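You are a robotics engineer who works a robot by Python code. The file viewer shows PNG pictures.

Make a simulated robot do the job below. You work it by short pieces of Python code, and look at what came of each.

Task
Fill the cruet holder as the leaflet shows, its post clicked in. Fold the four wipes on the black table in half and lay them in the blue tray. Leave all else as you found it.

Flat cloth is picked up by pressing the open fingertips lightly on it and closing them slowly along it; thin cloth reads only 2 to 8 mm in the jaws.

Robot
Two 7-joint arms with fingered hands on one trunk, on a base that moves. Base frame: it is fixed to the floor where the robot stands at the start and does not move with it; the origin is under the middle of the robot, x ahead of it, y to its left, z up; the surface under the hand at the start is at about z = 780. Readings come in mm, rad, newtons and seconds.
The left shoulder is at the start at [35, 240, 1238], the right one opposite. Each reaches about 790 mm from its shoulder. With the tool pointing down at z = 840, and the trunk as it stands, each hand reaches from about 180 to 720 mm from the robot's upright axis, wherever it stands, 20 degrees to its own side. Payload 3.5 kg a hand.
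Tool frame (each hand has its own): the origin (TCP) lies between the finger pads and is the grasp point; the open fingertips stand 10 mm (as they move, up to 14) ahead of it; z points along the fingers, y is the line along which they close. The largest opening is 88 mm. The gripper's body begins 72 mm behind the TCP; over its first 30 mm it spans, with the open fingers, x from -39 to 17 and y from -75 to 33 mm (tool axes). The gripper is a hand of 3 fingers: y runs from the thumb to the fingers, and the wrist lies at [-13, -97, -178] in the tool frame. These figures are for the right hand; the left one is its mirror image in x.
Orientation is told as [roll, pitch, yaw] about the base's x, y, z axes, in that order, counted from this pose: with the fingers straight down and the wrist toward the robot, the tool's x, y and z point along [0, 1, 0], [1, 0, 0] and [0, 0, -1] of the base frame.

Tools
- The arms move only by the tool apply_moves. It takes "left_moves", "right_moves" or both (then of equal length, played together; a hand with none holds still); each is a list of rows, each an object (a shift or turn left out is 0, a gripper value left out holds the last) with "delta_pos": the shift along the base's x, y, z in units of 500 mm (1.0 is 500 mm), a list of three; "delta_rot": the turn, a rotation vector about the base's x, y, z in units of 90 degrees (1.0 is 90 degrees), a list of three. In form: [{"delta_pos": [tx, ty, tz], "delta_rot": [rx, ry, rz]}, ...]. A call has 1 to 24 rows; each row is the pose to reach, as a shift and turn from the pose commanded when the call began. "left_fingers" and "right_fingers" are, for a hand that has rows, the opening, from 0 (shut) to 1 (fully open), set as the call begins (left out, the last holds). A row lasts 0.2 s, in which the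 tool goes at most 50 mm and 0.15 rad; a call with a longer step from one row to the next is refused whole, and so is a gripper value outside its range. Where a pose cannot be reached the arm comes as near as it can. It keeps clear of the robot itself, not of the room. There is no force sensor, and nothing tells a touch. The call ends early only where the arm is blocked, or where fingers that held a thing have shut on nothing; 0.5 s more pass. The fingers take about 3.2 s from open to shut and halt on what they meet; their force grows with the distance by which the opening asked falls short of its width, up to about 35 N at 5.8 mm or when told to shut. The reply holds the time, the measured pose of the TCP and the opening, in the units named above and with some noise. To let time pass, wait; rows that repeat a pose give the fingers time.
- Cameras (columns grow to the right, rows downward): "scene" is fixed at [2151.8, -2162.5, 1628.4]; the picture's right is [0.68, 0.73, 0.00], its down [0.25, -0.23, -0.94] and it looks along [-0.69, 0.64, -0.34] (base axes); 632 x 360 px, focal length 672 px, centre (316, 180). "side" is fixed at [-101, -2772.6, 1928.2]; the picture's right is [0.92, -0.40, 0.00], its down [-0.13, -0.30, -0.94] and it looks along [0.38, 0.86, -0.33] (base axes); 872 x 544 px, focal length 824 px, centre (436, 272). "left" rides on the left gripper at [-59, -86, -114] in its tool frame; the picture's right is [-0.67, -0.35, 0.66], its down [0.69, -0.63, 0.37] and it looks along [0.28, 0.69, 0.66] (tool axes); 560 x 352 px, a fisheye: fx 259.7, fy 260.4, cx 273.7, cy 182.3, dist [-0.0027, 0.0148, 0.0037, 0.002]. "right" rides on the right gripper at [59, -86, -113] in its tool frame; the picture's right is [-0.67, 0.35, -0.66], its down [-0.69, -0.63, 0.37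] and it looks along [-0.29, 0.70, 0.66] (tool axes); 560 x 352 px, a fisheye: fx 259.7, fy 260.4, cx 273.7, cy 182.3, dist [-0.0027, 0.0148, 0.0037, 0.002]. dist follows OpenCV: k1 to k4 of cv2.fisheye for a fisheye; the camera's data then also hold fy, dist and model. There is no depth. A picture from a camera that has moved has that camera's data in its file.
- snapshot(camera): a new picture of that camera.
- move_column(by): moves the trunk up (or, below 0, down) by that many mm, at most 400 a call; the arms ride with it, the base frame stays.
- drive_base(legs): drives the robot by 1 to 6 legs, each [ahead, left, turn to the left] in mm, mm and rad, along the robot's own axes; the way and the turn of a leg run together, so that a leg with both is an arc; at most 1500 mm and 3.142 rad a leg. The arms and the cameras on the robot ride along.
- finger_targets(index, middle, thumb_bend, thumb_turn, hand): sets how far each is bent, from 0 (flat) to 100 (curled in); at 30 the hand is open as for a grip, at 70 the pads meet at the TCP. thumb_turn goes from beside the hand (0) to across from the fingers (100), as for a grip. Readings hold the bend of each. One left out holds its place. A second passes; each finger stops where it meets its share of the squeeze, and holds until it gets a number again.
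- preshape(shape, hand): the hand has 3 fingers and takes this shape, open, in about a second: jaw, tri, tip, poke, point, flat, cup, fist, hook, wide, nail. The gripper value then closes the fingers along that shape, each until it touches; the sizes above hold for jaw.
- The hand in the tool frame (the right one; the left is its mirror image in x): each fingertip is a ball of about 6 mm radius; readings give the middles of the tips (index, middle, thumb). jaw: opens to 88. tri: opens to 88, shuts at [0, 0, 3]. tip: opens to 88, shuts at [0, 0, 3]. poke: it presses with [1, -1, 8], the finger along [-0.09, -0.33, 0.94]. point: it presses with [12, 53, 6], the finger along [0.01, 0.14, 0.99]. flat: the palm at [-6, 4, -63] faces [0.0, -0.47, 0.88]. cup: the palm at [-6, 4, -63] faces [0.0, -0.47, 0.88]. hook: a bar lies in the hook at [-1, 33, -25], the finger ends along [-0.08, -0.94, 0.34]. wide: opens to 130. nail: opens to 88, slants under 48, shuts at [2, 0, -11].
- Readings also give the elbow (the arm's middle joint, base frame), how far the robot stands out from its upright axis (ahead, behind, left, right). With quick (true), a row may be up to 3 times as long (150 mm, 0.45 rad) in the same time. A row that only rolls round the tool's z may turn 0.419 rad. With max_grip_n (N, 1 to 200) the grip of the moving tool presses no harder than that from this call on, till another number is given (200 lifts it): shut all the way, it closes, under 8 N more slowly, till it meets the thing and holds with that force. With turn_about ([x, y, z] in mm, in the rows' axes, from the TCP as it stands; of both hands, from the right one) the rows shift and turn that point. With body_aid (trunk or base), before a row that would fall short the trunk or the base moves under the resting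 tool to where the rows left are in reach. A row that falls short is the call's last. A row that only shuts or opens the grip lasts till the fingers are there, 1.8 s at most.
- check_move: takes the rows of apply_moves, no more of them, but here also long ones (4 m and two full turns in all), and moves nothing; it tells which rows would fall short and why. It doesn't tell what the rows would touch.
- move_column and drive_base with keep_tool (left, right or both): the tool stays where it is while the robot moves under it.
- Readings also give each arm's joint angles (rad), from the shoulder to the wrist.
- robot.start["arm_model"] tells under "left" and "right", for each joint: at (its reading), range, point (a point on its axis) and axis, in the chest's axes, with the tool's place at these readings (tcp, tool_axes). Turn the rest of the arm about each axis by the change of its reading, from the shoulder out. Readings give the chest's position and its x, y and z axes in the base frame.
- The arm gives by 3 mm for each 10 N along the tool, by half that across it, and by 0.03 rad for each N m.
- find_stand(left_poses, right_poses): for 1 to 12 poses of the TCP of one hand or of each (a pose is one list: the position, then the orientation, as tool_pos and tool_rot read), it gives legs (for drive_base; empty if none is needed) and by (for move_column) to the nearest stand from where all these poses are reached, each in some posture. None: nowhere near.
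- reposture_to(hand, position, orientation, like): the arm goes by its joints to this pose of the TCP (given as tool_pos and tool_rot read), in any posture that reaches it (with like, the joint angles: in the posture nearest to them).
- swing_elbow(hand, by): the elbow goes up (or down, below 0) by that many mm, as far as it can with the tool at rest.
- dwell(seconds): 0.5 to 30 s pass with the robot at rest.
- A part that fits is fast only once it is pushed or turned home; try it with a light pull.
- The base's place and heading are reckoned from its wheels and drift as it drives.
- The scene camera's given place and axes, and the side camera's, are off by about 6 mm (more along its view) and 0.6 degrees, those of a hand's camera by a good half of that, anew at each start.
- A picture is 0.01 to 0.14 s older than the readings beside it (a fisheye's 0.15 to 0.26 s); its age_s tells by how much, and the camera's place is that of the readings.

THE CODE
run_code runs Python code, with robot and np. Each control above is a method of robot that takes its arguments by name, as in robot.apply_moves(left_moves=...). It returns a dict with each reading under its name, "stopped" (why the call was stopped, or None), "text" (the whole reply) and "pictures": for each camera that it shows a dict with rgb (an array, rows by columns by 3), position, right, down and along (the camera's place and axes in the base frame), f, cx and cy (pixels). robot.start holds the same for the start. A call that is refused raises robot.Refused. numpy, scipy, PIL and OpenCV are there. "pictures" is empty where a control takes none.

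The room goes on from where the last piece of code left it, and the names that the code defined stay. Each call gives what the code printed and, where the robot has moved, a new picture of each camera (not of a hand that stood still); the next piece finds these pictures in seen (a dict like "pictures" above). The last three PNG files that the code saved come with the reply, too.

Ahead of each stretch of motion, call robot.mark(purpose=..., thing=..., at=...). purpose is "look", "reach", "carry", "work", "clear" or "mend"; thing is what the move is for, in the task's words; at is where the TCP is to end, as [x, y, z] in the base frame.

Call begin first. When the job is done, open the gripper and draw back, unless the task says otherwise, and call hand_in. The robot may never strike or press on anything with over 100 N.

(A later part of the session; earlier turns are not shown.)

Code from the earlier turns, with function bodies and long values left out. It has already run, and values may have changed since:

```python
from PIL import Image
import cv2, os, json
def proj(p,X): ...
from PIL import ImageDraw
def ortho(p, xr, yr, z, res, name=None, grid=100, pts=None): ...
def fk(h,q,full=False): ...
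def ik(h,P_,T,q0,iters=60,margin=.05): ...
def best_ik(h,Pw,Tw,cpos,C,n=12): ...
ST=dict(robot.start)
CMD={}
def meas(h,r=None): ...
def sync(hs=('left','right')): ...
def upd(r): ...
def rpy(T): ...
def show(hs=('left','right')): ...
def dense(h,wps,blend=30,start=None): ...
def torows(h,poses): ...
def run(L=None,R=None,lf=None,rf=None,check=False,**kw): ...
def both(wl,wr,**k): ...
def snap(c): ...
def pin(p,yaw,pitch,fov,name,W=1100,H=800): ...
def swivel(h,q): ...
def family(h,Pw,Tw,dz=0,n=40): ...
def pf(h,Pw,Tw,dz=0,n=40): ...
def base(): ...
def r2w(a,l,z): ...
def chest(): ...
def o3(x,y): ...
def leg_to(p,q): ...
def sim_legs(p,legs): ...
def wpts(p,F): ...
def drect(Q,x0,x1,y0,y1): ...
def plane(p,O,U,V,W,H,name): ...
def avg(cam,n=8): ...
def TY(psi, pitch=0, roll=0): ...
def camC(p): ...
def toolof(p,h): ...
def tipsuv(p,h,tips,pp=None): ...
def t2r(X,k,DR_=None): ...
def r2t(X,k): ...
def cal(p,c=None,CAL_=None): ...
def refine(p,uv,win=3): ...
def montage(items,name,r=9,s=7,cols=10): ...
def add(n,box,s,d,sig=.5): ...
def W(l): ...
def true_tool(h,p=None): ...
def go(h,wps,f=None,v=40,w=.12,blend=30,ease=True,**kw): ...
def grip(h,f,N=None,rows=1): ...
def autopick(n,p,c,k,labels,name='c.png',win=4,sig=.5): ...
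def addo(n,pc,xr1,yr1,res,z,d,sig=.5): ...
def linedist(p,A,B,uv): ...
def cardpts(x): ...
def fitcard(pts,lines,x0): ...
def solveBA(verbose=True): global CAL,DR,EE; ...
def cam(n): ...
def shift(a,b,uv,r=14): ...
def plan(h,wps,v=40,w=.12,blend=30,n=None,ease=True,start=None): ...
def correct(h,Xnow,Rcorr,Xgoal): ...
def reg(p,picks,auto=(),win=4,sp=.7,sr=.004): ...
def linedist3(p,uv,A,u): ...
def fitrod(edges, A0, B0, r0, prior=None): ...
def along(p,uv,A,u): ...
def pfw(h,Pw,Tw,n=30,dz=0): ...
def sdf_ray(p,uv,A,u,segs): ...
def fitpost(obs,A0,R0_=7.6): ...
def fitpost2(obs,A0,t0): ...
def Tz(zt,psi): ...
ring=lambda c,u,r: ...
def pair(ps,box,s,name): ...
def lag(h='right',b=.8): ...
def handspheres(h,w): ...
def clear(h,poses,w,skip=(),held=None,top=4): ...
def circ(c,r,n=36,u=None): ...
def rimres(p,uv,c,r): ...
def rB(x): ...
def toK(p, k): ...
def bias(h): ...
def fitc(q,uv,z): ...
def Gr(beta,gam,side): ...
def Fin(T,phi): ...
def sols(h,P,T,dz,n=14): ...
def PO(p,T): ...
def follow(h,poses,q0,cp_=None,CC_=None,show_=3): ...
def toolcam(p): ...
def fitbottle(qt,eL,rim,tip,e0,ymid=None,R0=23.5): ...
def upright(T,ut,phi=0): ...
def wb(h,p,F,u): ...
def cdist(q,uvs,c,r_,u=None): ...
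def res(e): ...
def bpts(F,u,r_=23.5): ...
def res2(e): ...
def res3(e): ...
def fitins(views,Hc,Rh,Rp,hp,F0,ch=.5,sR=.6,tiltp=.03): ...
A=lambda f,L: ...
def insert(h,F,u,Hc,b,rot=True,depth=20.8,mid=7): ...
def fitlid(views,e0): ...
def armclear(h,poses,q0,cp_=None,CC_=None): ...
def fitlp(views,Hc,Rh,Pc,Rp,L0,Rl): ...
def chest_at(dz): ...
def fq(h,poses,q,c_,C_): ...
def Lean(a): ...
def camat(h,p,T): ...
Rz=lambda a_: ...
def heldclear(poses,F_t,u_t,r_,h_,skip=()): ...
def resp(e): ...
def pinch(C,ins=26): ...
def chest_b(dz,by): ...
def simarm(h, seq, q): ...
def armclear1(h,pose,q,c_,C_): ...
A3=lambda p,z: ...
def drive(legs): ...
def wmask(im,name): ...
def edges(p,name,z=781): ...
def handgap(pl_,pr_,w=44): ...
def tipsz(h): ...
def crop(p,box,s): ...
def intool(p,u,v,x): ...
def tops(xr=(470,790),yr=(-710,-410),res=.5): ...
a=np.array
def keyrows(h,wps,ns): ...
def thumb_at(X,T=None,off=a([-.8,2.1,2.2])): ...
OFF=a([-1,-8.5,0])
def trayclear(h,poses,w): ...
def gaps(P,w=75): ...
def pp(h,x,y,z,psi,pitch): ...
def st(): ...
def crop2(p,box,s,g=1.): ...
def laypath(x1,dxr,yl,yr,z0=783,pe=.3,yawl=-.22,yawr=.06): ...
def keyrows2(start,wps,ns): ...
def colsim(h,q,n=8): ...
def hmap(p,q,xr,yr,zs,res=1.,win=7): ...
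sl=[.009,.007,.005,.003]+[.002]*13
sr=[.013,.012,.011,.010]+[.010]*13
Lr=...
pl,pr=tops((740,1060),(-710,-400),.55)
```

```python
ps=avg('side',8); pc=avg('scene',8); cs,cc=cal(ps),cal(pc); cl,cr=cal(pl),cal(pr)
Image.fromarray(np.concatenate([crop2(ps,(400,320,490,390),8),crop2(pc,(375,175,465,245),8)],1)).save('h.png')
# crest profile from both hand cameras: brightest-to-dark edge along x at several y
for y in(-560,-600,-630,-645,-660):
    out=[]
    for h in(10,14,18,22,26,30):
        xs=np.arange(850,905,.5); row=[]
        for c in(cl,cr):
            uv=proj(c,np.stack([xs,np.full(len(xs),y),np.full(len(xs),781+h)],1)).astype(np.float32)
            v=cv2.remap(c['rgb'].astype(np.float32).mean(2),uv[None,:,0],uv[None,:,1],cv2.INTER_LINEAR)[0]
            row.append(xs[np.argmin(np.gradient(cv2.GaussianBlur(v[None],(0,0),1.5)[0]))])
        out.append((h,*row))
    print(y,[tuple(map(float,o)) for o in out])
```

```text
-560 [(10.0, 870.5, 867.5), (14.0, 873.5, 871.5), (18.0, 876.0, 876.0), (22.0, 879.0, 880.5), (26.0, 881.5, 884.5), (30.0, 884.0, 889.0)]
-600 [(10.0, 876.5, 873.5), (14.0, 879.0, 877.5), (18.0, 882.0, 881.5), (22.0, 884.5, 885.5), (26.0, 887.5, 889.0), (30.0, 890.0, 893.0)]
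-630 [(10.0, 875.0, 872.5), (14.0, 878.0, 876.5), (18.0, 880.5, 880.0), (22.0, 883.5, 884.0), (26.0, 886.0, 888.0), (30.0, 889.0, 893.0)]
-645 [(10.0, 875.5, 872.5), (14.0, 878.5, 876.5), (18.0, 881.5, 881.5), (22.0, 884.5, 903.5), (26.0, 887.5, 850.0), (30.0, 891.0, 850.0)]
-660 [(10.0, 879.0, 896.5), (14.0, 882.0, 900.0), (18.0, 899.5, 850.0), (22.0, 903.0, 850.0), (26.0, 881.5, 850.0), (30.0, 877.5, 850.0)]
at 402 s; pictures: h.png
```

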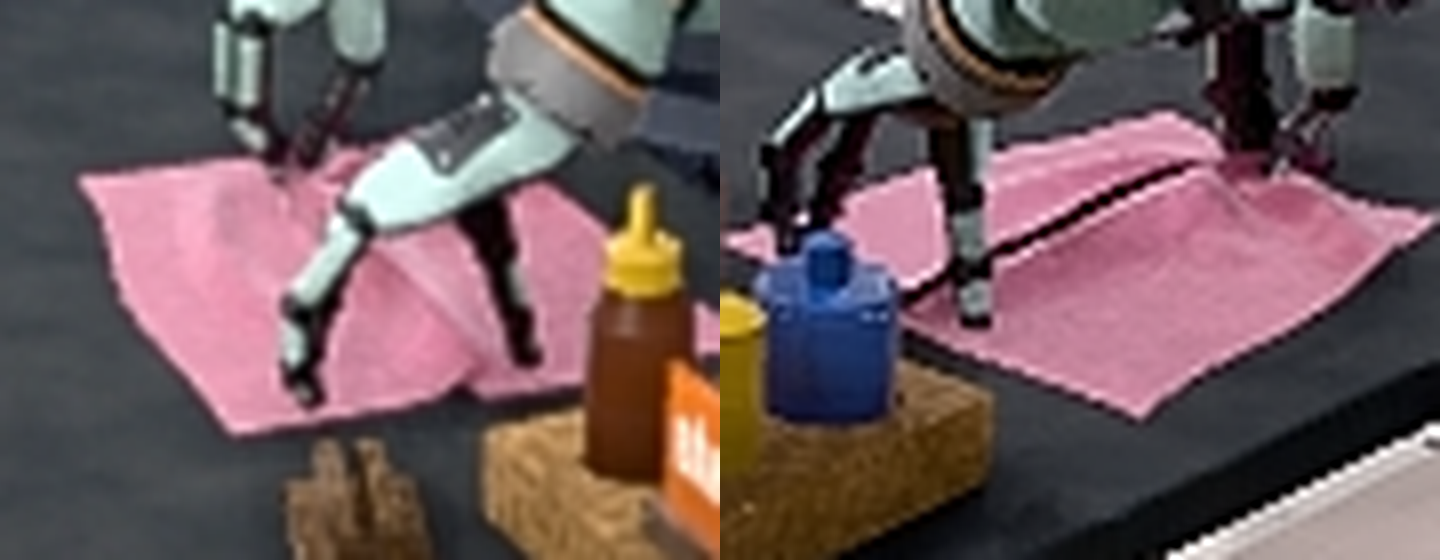

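```python
robot.mark(purpose='work',thing='pink wipe',at=[890,-462,842])
R=keyrows('right',[pp('right',889,-462,842,.04,.01)],[6]); print(gaps(dict(L=[CMD['left']]*6,R=R),80))
r=run(R=R); st()
pl,pr=tops((740,1060),(-710,-400),.55)
ps=avg('side',5); pc=avg('scene',5)
Image.fromarray(np.concatenate([crop2(ps,(400,310,490,385),8),crop2(pc,(385,165,475,240),8)],1)).save('h2.png')
```

```text
[40, 42, 44, 47, 50, 55]
left [857.9, -661.6, 790.7] pitch 0.045 w 79.6 lag 0.5 tips z [788.5 789.4 786.1] [[-4.9, 46.3, 4.3], [9.7, 44.7, 3.3], [-0.4, -45.6, 2.6]]
right [888.6, -461.8, 841.4] pitch 0.011 w 0.0 lag -0.6 tips z [837.9 837.5 841.9] [[4.0, 9.3, 3.6], [-8.9, -1.9, 3.9], [8.3, -2.2, -0.5]]
at 404 s; pictures: scene, right, side, h.png, h2.png
```

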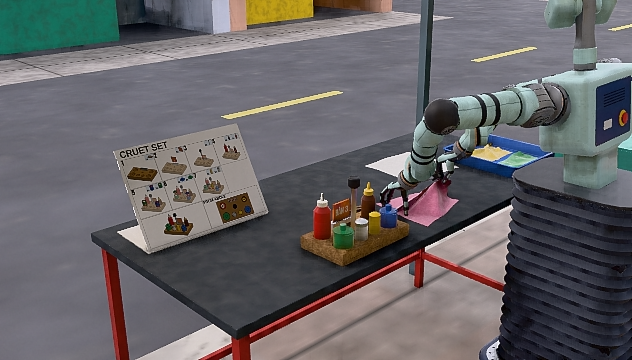

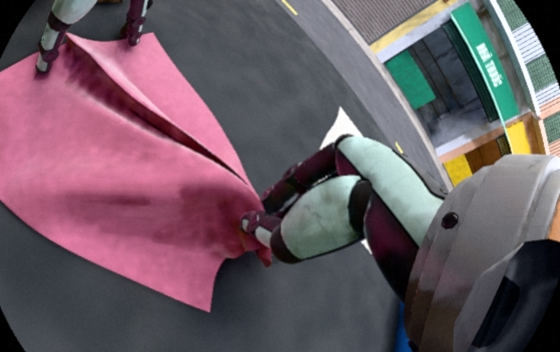

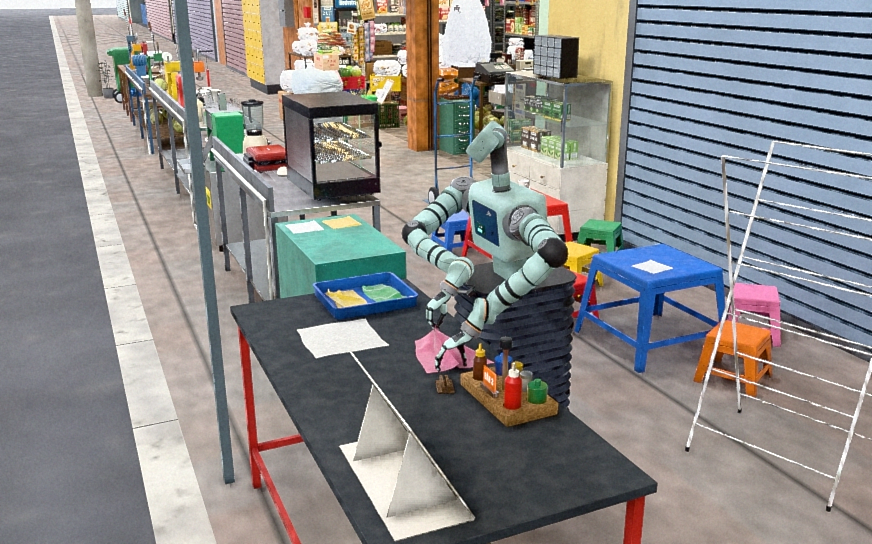

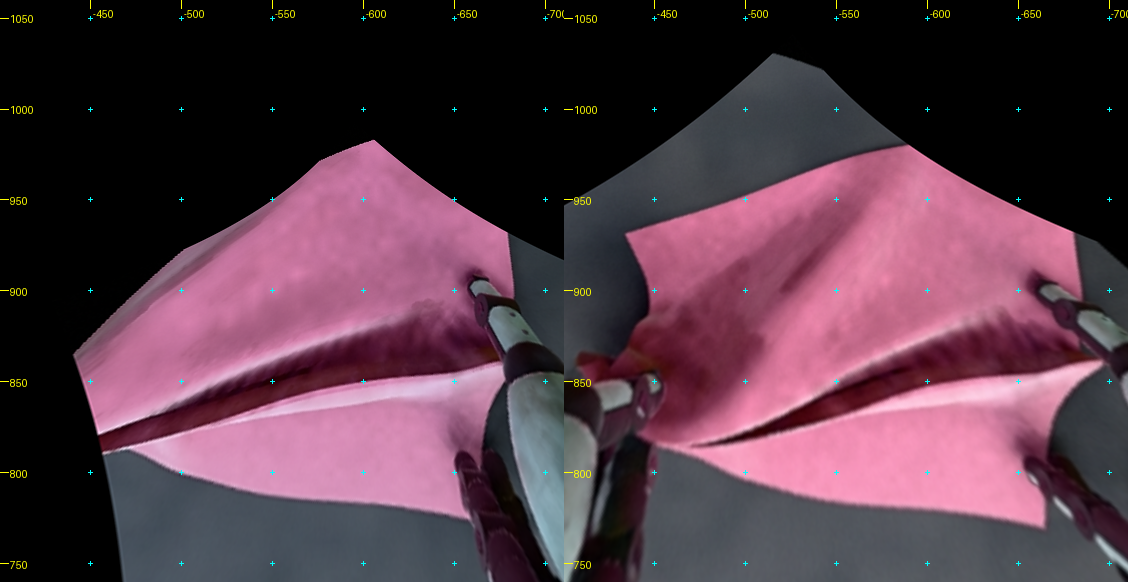

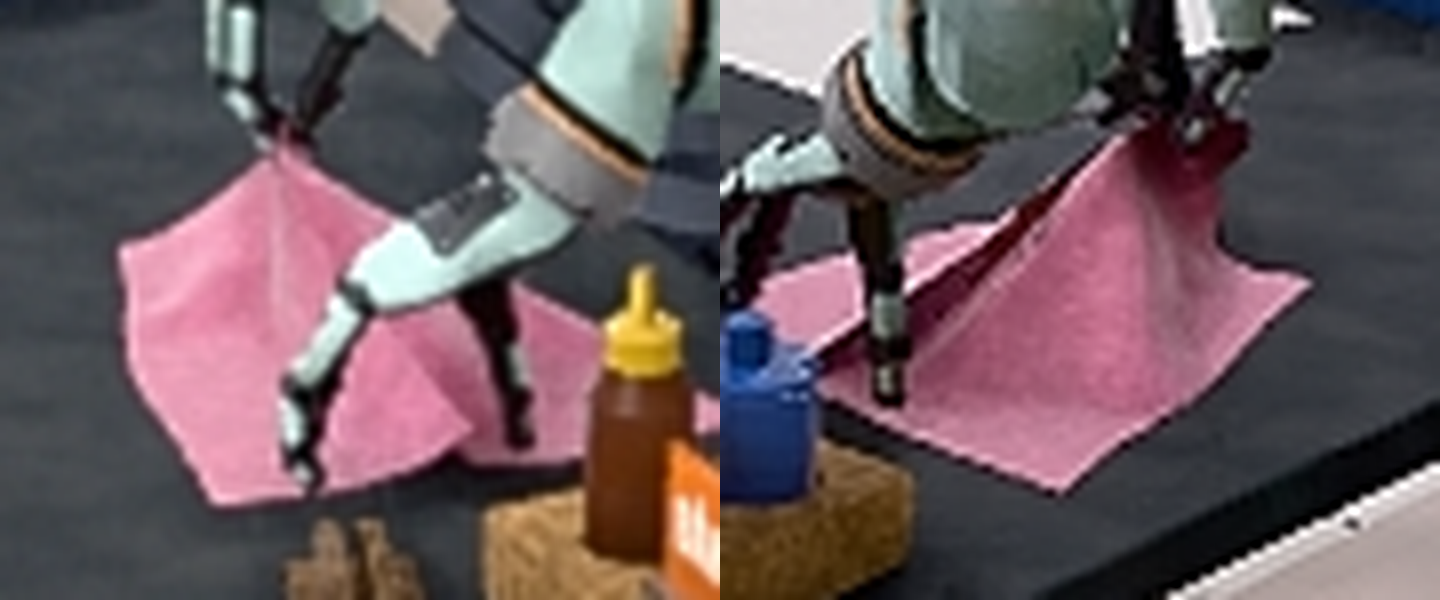

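```python
robot.mark(purpose='mend',thing='pink wipe',at=[852,-661,793])
pt=.09
Lr=keyrows('left',[pp('left',860,-661,801,-.07,.07),pp('left',881,-659,803,-.07,pt),pp('left',881,-659,792.0,-.07,pt),pp('left',881,-659,791.9,-.07,pt),pp('left',851,-661,791.9,-.07,pt)],[1,2,2,1,6])
print(gaps(dict(L=Lr,R=[CMD['right']]*len(Lr)),80))
r=run(L=Lr); st()
pl,pr=tops((740,1060),(-710,-400),.55)
ps=avg('side',5); pc=avg('scene',5)
Image.fromarray(np.concatenate([crop2(pl,(220,120,400,320),4),crop2(pr,(0,0,200,200),4)],1)).save('h2.png')
```

```text
[49, 46, 44, 47, 50, 50, 51, 51, 52, 53, 55, 56]
left [852.2, -660.4, 792.8] pitch 0.086 w 81.2 lag 0.9 tips z [792.5 793.3 787.1] [[-4.9, 46.3, 4.3], [9.7, 44.7, 3.3], [0.2, -45.9, 1.8]]
right [888.4, -461.6, 841.2] pitch 0.011 w 0.0 lag -0.8 tips z [837.7 837.3 841.6] [[4.0, 9.3, 3.6], [-8.9, -1.9, 3.9], [8.3, -2.2, -0.5]]
at 407 s; pictures: scene, left, side, h.png, h2.png
```

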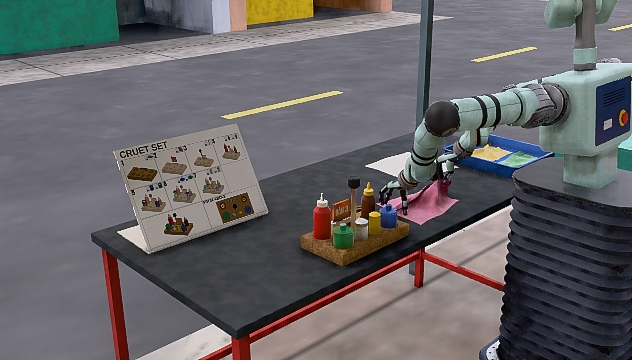

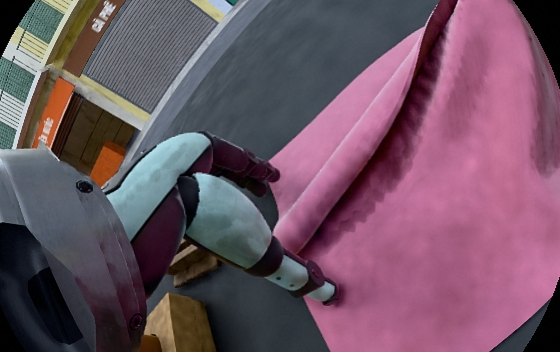

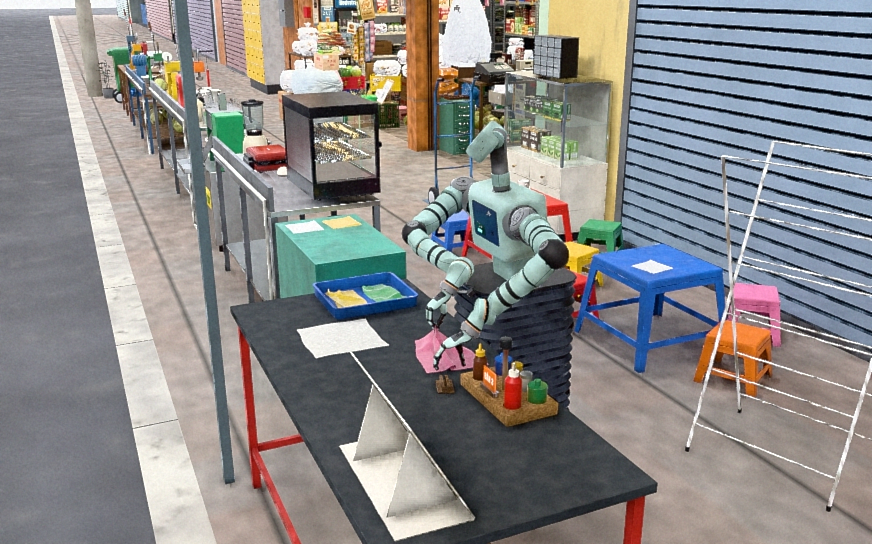

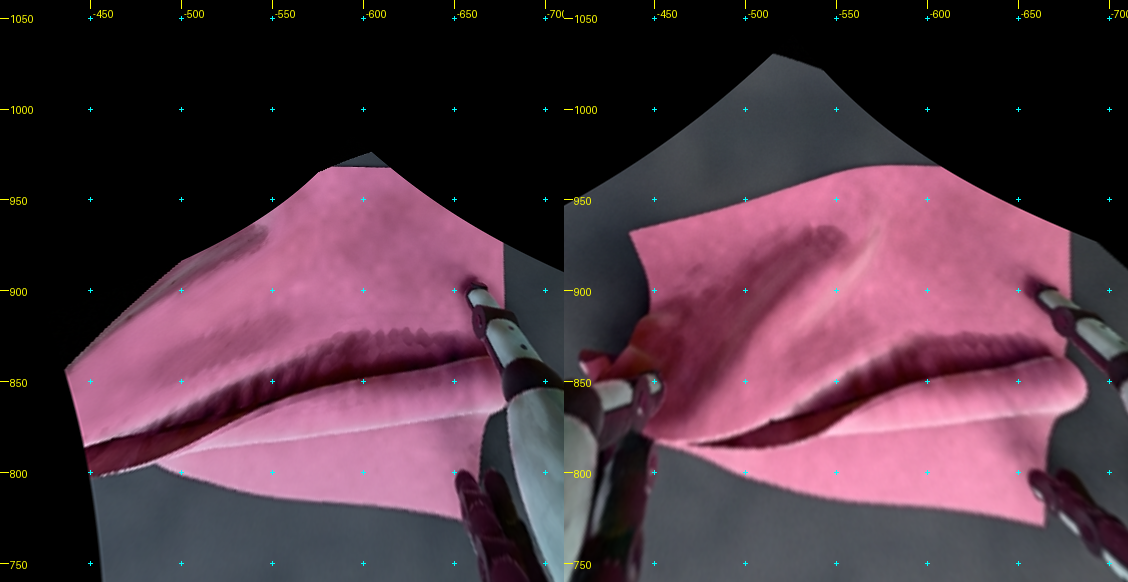

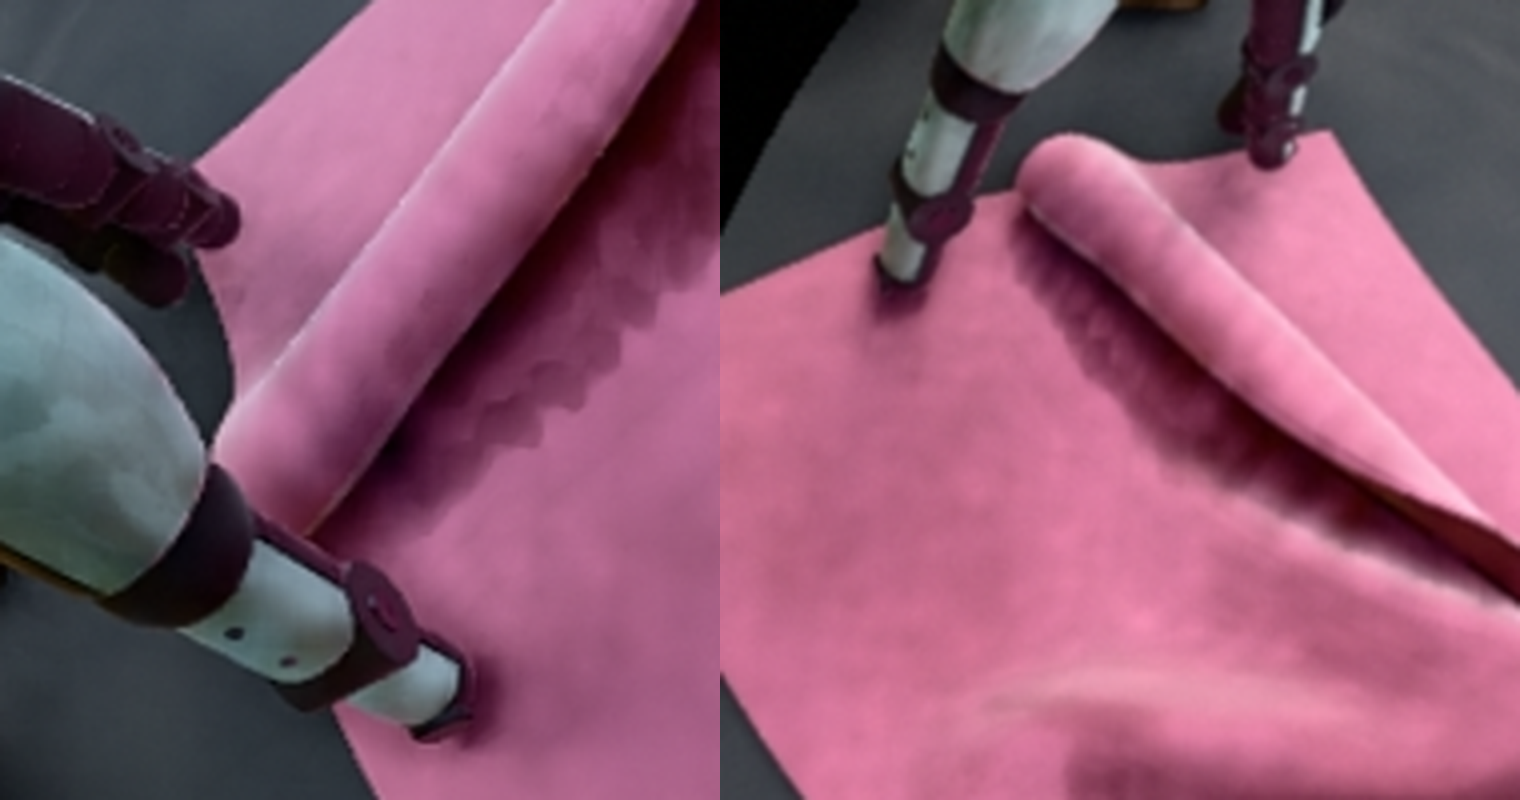

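```python
Lr=keyrows('left',[pp('left',839,-661,791.9,-.07,pt),pp('left',839,-661,791.9,-.07,pt),pp('left',842,-659,799,-.07,.07),pp('left',859,-648,796,-.1,.02),pp('left',859,-648,792.5,-.1,.01)],[3,1,1,3,1])
g=gaps(dict(L=Lr,R=[CMD['right']]*len(Lr)),80); print(g)
if min(g)>22:
    r=run(L=Lr); st()
    pl,pr=tops((740,1060),(-710,-400),.55)
    Image.fromarray(np.concatenate([crop2(pl,(220,120,400,320),4),crop2(pr,(0,0,200,200),4)],1)).save('h2.png')
```

```text
[57, 58, 60, 60, 53, 49, 45, 41, 43]
left [859.2, -648.2, 791.9] pitch 0.012 w 80.7 lag -0.6 tips z [788.1 789.2 789.5] [[-4.9, 46.3, 4.3], [9.7, 44.7, 3.3], [0.2, -45.9, 1.8]]
right [888.3, -461.8, 841.2] pitch 0.011 w 0.0 lag -0.8 tips z [837.7 837.3 841.6] [[4.0, 9.3, 3.6], [-8.9, -1.9, 3.9], [8.3, -2.2, -0.5]]
at 409 s; pictures: scene, left, side, h.png, h2.png
```

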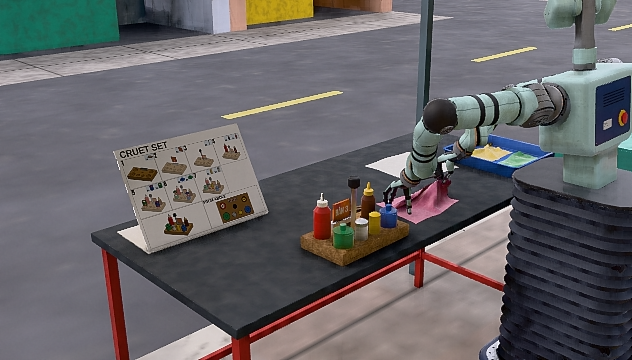

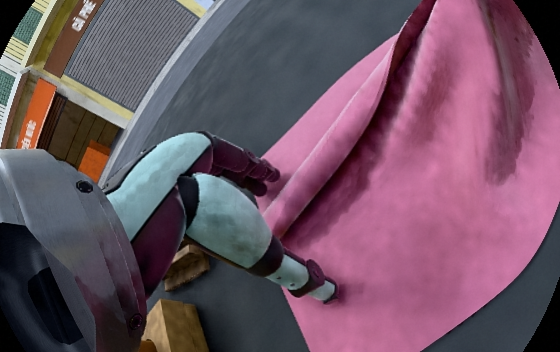

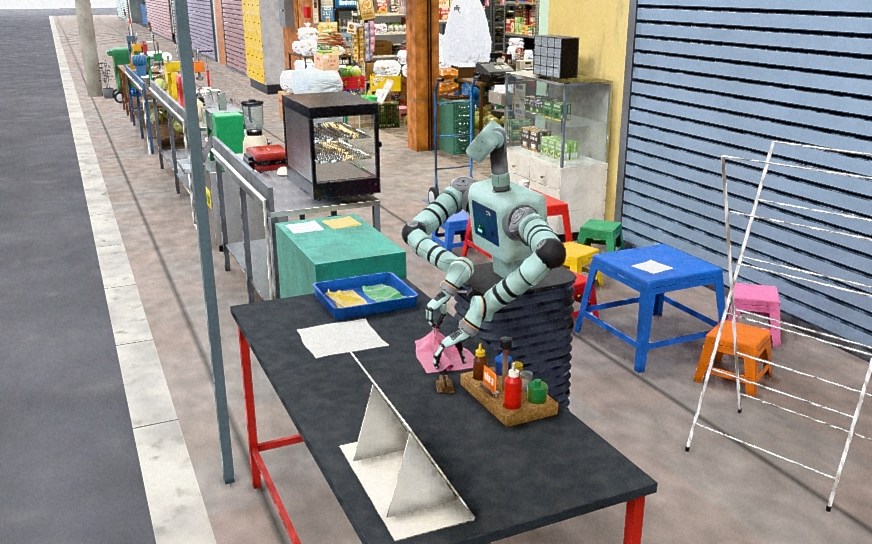

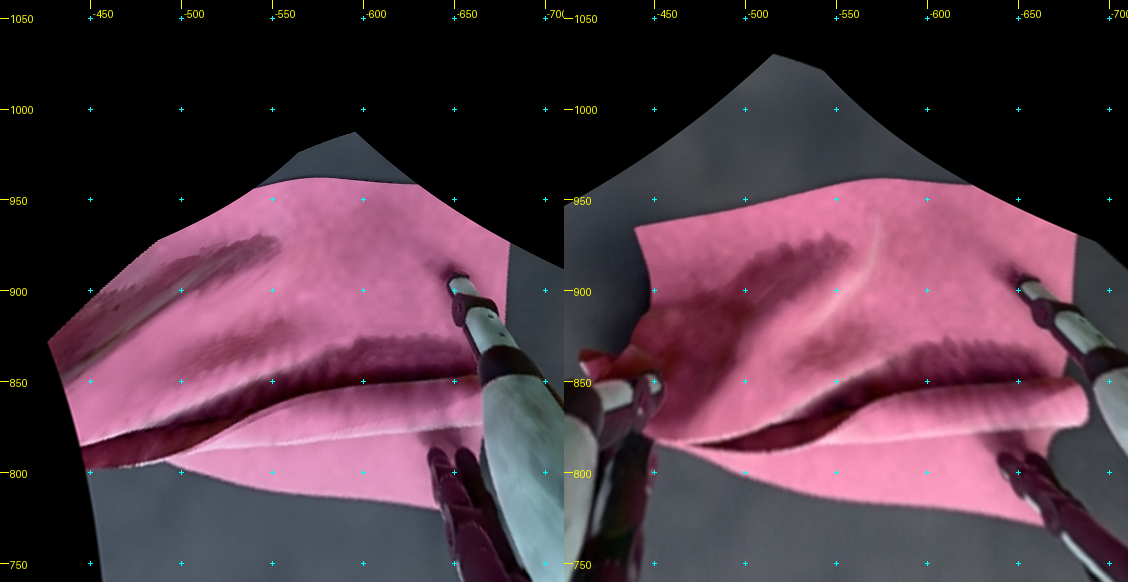

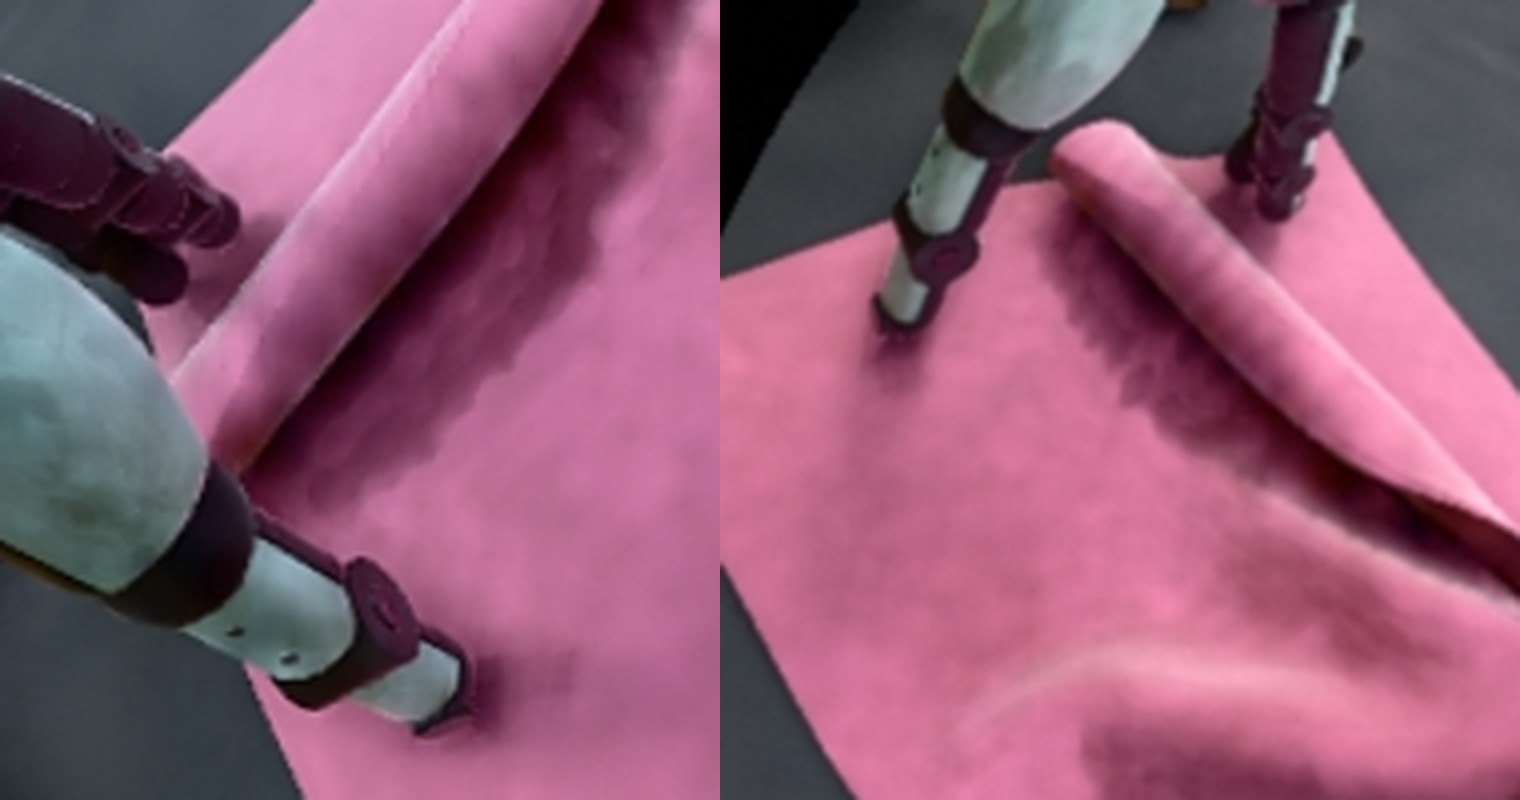

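```python
ps=avg('side',12); cs=cal(ps); box=(415,340,475,385); s=16
I=Image.fromarray(crop2(ps,box,s)); d=ImageDraw.Draw(I)
# offset of the side camera here from the known left tips
tips=tipsz('left'); 
for t in tips:
    u,v=proj(cs,t[None]-OFF)[0]; c=((u+.5-box[0])*s,(v+.5-box[1])*s); d.ellipse([c[0]-4,c[1]-4,c[0]+4,c[1]+4],fill=(0,255,0))
for x in range(780,921,20):
    for z in(781,801):
        u,v=proj(cs,a([[x,-672,z]])-OFF)[0]; c=((u+.5-box[0])*s,(v+.5-box[1])*s); d.ellipse([c[0]-3,c[1]-3,c[0]+3,c[1]+3],fill=(0,255,255))
    d.text((c[0]-8,c[1]+110),str(x),fill=(255,255,0))
I.save('h.png')
```

```text
Traceback (most recent call last):
  File "code253", line 6, in <module>
    u,v=proj(cs,t[None]-OFF)[0]; c=((u+.5-box[0])*s,(v+.5-box[1])*s); d.ellipse([c[0]-4,c[1]-4,c[0]+4,c[1]+4],fill=(0,255,0))
    ^^^
TypeError: cannot unpack non-iterable numpy.float64 object
at 409 s; pictures: none, as the robot has not moved
```

```python
I=Image.fromarray(crop2(ps,box,s)); d=ImageDraw.Draw(I)
for t in tips:
    u,v=np.ravel(proj(cs,t-OFF)); c=((u+.5-box[0])*s,(v+.5-box[1])*s); d.ellipse([c[0]-4,c[1]-4,c[0]+4,c[1]+4],fill=(0,255,0))
for x in range(780,921,20):
    for z in(781,801):
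        u,v=np.ravel(proj(cs,a([x,-672,z])-OFF)); c=((u+.5-box[0])*s,(v+.5-box[1])*s); d.ellipse([c[0]-3,c[1]-3,c[0]+3,c[1]+3],fill=(0,255,255))
    d.text((c[0]-8,c[1]+110),str(x),fill=(255,255,0))
I.save('h.png')
```

```text
at 409 s; pictures: h.png
```

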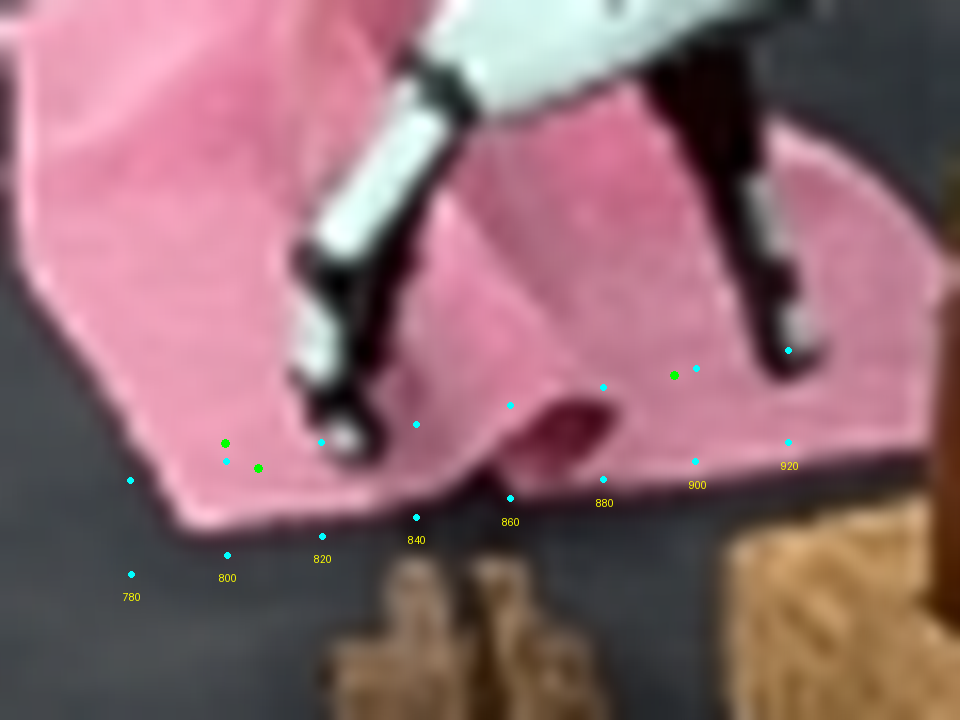

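```python
robot.mark(purpose='mend',thing='pink wipe',at=[922,-638,800])
th=a(ST['left_fingertips'][2])
def tp(h,X,psi,pitch,th_=None):
    T=TY(psi,pitch); t=(th if th_ is None else th_); return pp(h,*(a(X,float)-T@t),psi,pitch)
Lr=keyrows('left',[tp('left',[912,-652,795],-.1,.24),tp('left',[912,-652,786.2],-.1,.24),tp('left',[912,-652,786.1],-.1,.24),tp('left',[942,-650,786.1],-.1,.24),tp('left',[972,-643,786.1],-.1,.24),tp('left',[972,-643,786.1],-.1,.24),tp('left',[968,-644,800],-.1,.2)],[3,2,1,4,4,1,2])
R=keyrows('right',[pp('right',886,-460,800,.08,.01)],[6]); R+= [R[-1]]*(len(Lr)-len(R))
g=gaps(dict(L=Lr,R=R),80); print(g); clear('left',Lr,80)
r=run(check=True,L=Lr,R=R)
if min(g)>22 and 'every row' in r['text']:
    r=run(L=Lr,R=R); st()
    pl,pr=tops((740,1060),(-710,-400),.55)
```

```text
[39, 38, 38, 38, 37, 36, 36, 37, 39, 41, 42, 45, 47, 51, 51, 46, 43]
left clearance [('bpot', (86, 4, 35)), ('blid', (95, 4, 36)), ('brown', (101, 0, 35)), ('browncap', (102, 0, 35))]
every row is in reach
left fingertips at the last pose, as now bent (base frame): [[878.0, -633.0, 816.0], [878.0, -648.0, 816.0], [969.0, -644.0, 799.0]]
right fingertips at the last pose, as now bent (base frame): [[878.0, -465.0, 797.0], [887.0, -451.0, 797.0], [889.0, -467.0, 801.0]]
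left [923.7, -640.6, 810.5] pitch 0.204 w 79.6 lag -0.4 tips z [815.7 816.3 799.6] [[-4.9, 46.3, 4.3], [9.7, 44.7, 3.3], [0.2, -45.3, 1.8]]
right [886.5, -459.9, 799.5] pitch 0.011 w 0.0 lag -0.5 tips z [796.9 804.7 804.4] [[4.1, 8.1, 2.7], [-8.7, -15.3, -5.3], [14.8, 8.9, -4.8]]
at 414 s; pictures: scene, right, left, side, h.png
```

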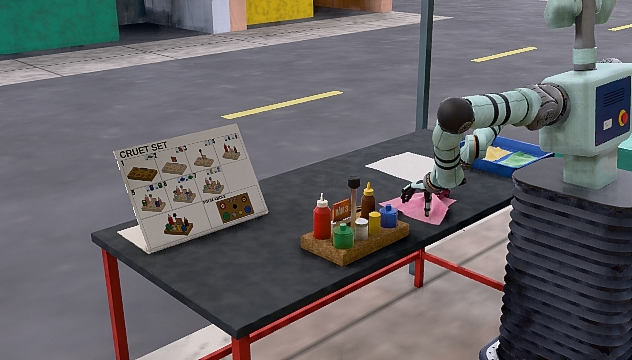

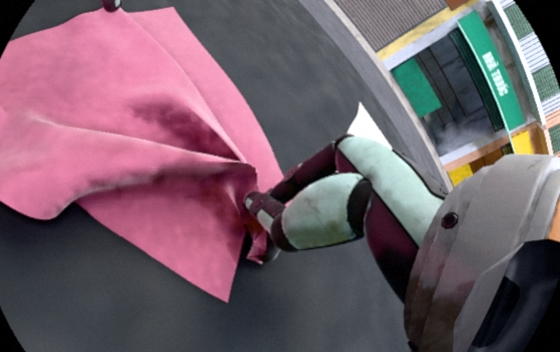

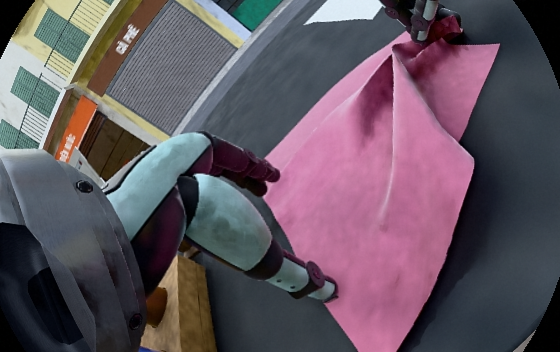

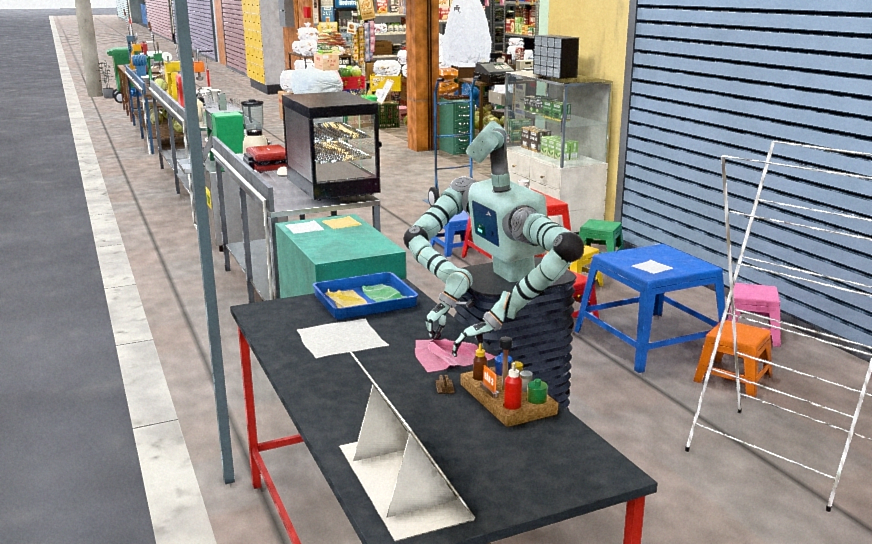

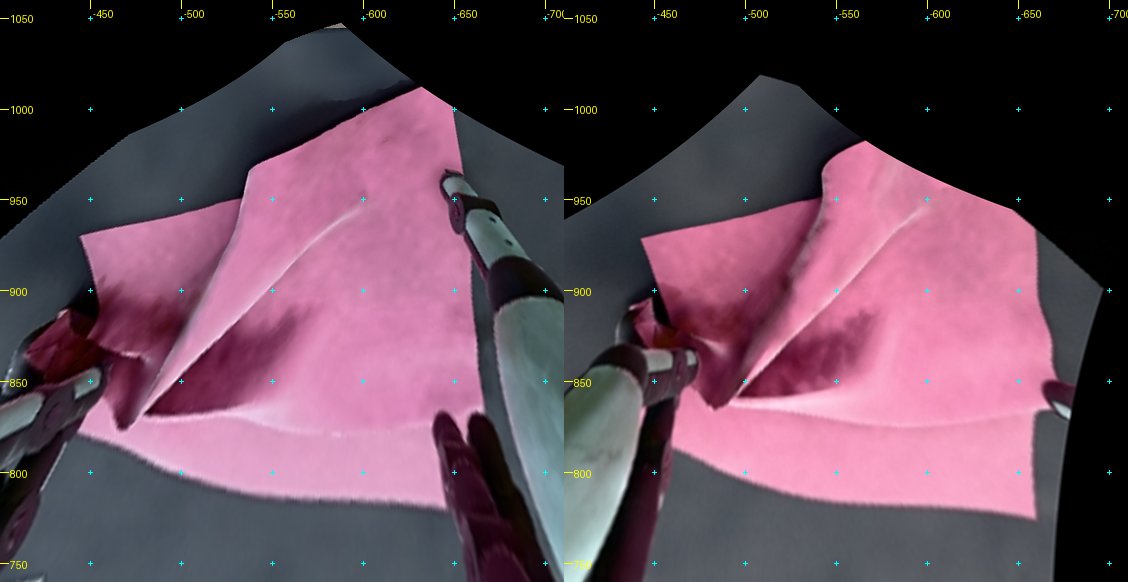

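```python
robot.mark(purpose='mend',thing='pink wipe',at=[850,-440,850])
R=[CMD['right']]*7+keyrows('right',[pp('right',880,-456,840,.12,.05),pp('right',850,-440,855,.2,.12)],[4,3])
r=run(R=R,rf=.95); st()
pl,pr=tops((740,1060),(-710,-370),.55)
```

```text
left [923.8, -640.8, 810.4] pitch 0.204 w 79.6 lag -0.5 tips z [815.6 816.2 799.5] [[-4.9, 46.3, 4.3], [9.7, 44.7, 3.3], [0.2, -45.3, 1.8]]
right [850.1, -439.8, 854.8] pitch 0.119 w 78.0 lag -0.2 tips z [857.6 857.1 846.8] [[5.1, 46.9, 2.8], [-9.2, 47.2, 3.3], [-0.8, -48.1, 2.3]]
at 418 s; pictures: scene, right, side, h.png
```

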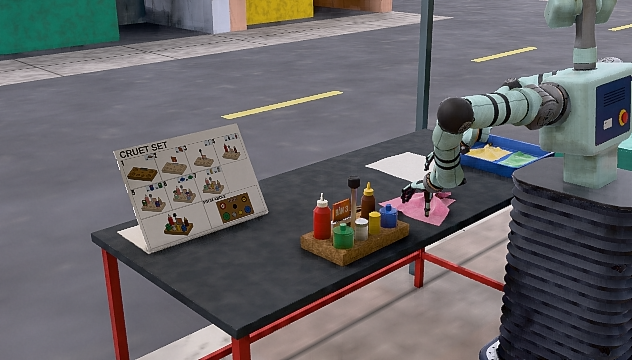

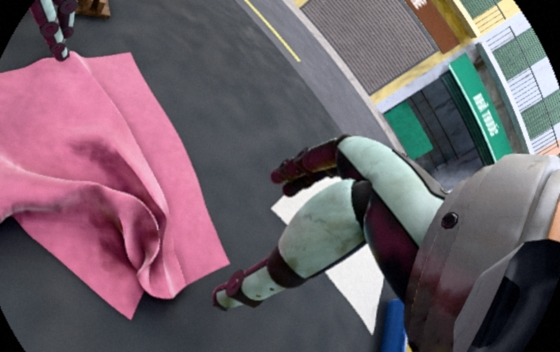

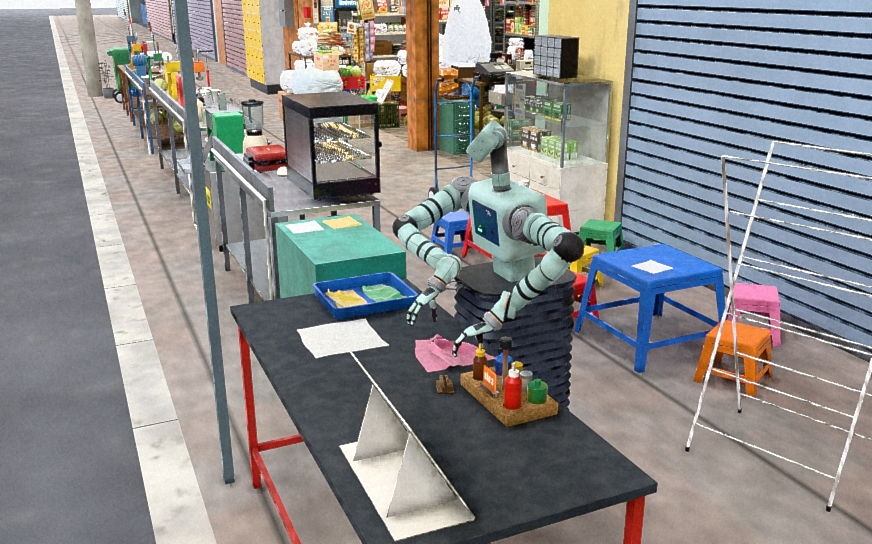

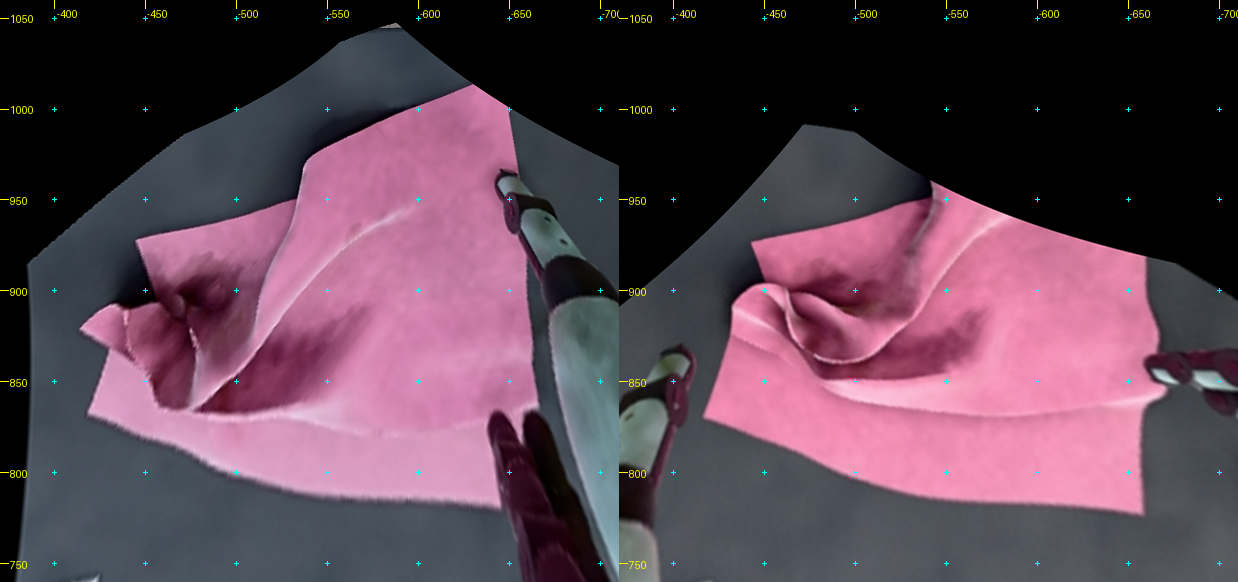

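```python
st()
tops((740,1060),(-700,-370),0.5) if False else None
```

```text
left [923.8, -640.8, 810.4] pitch 0.204 w 79.6 lag -0.5 tips z [815.6 816.2 799.5] [[-4.9, 46.3, 4.3], [9.7, 44.7, 3.3], [0.2, -45.3, 1.8]]
right [850.1, -439.8, 854.8] pitch 0.119 w 78.0 lag -0.2 tips z [857.6 857.1 846.8] [[5.1, 46.9, 2.8], [-9.2, 47.2, 3.3], [-0.8, -48.1, 2.3]]
at 418 s; pictures: none, as the robot has not moved
```

```python
p,q=tops((720,1060),(-700,-370),0.5)
Image.fromarray(np.concatenate([crop2(p,(0,0,560,352),2),crop2(q,(0,0,560,352),2)],0)).save('raw.png')
```

```text
at 418 s; pictures: h.png, raw.png
```

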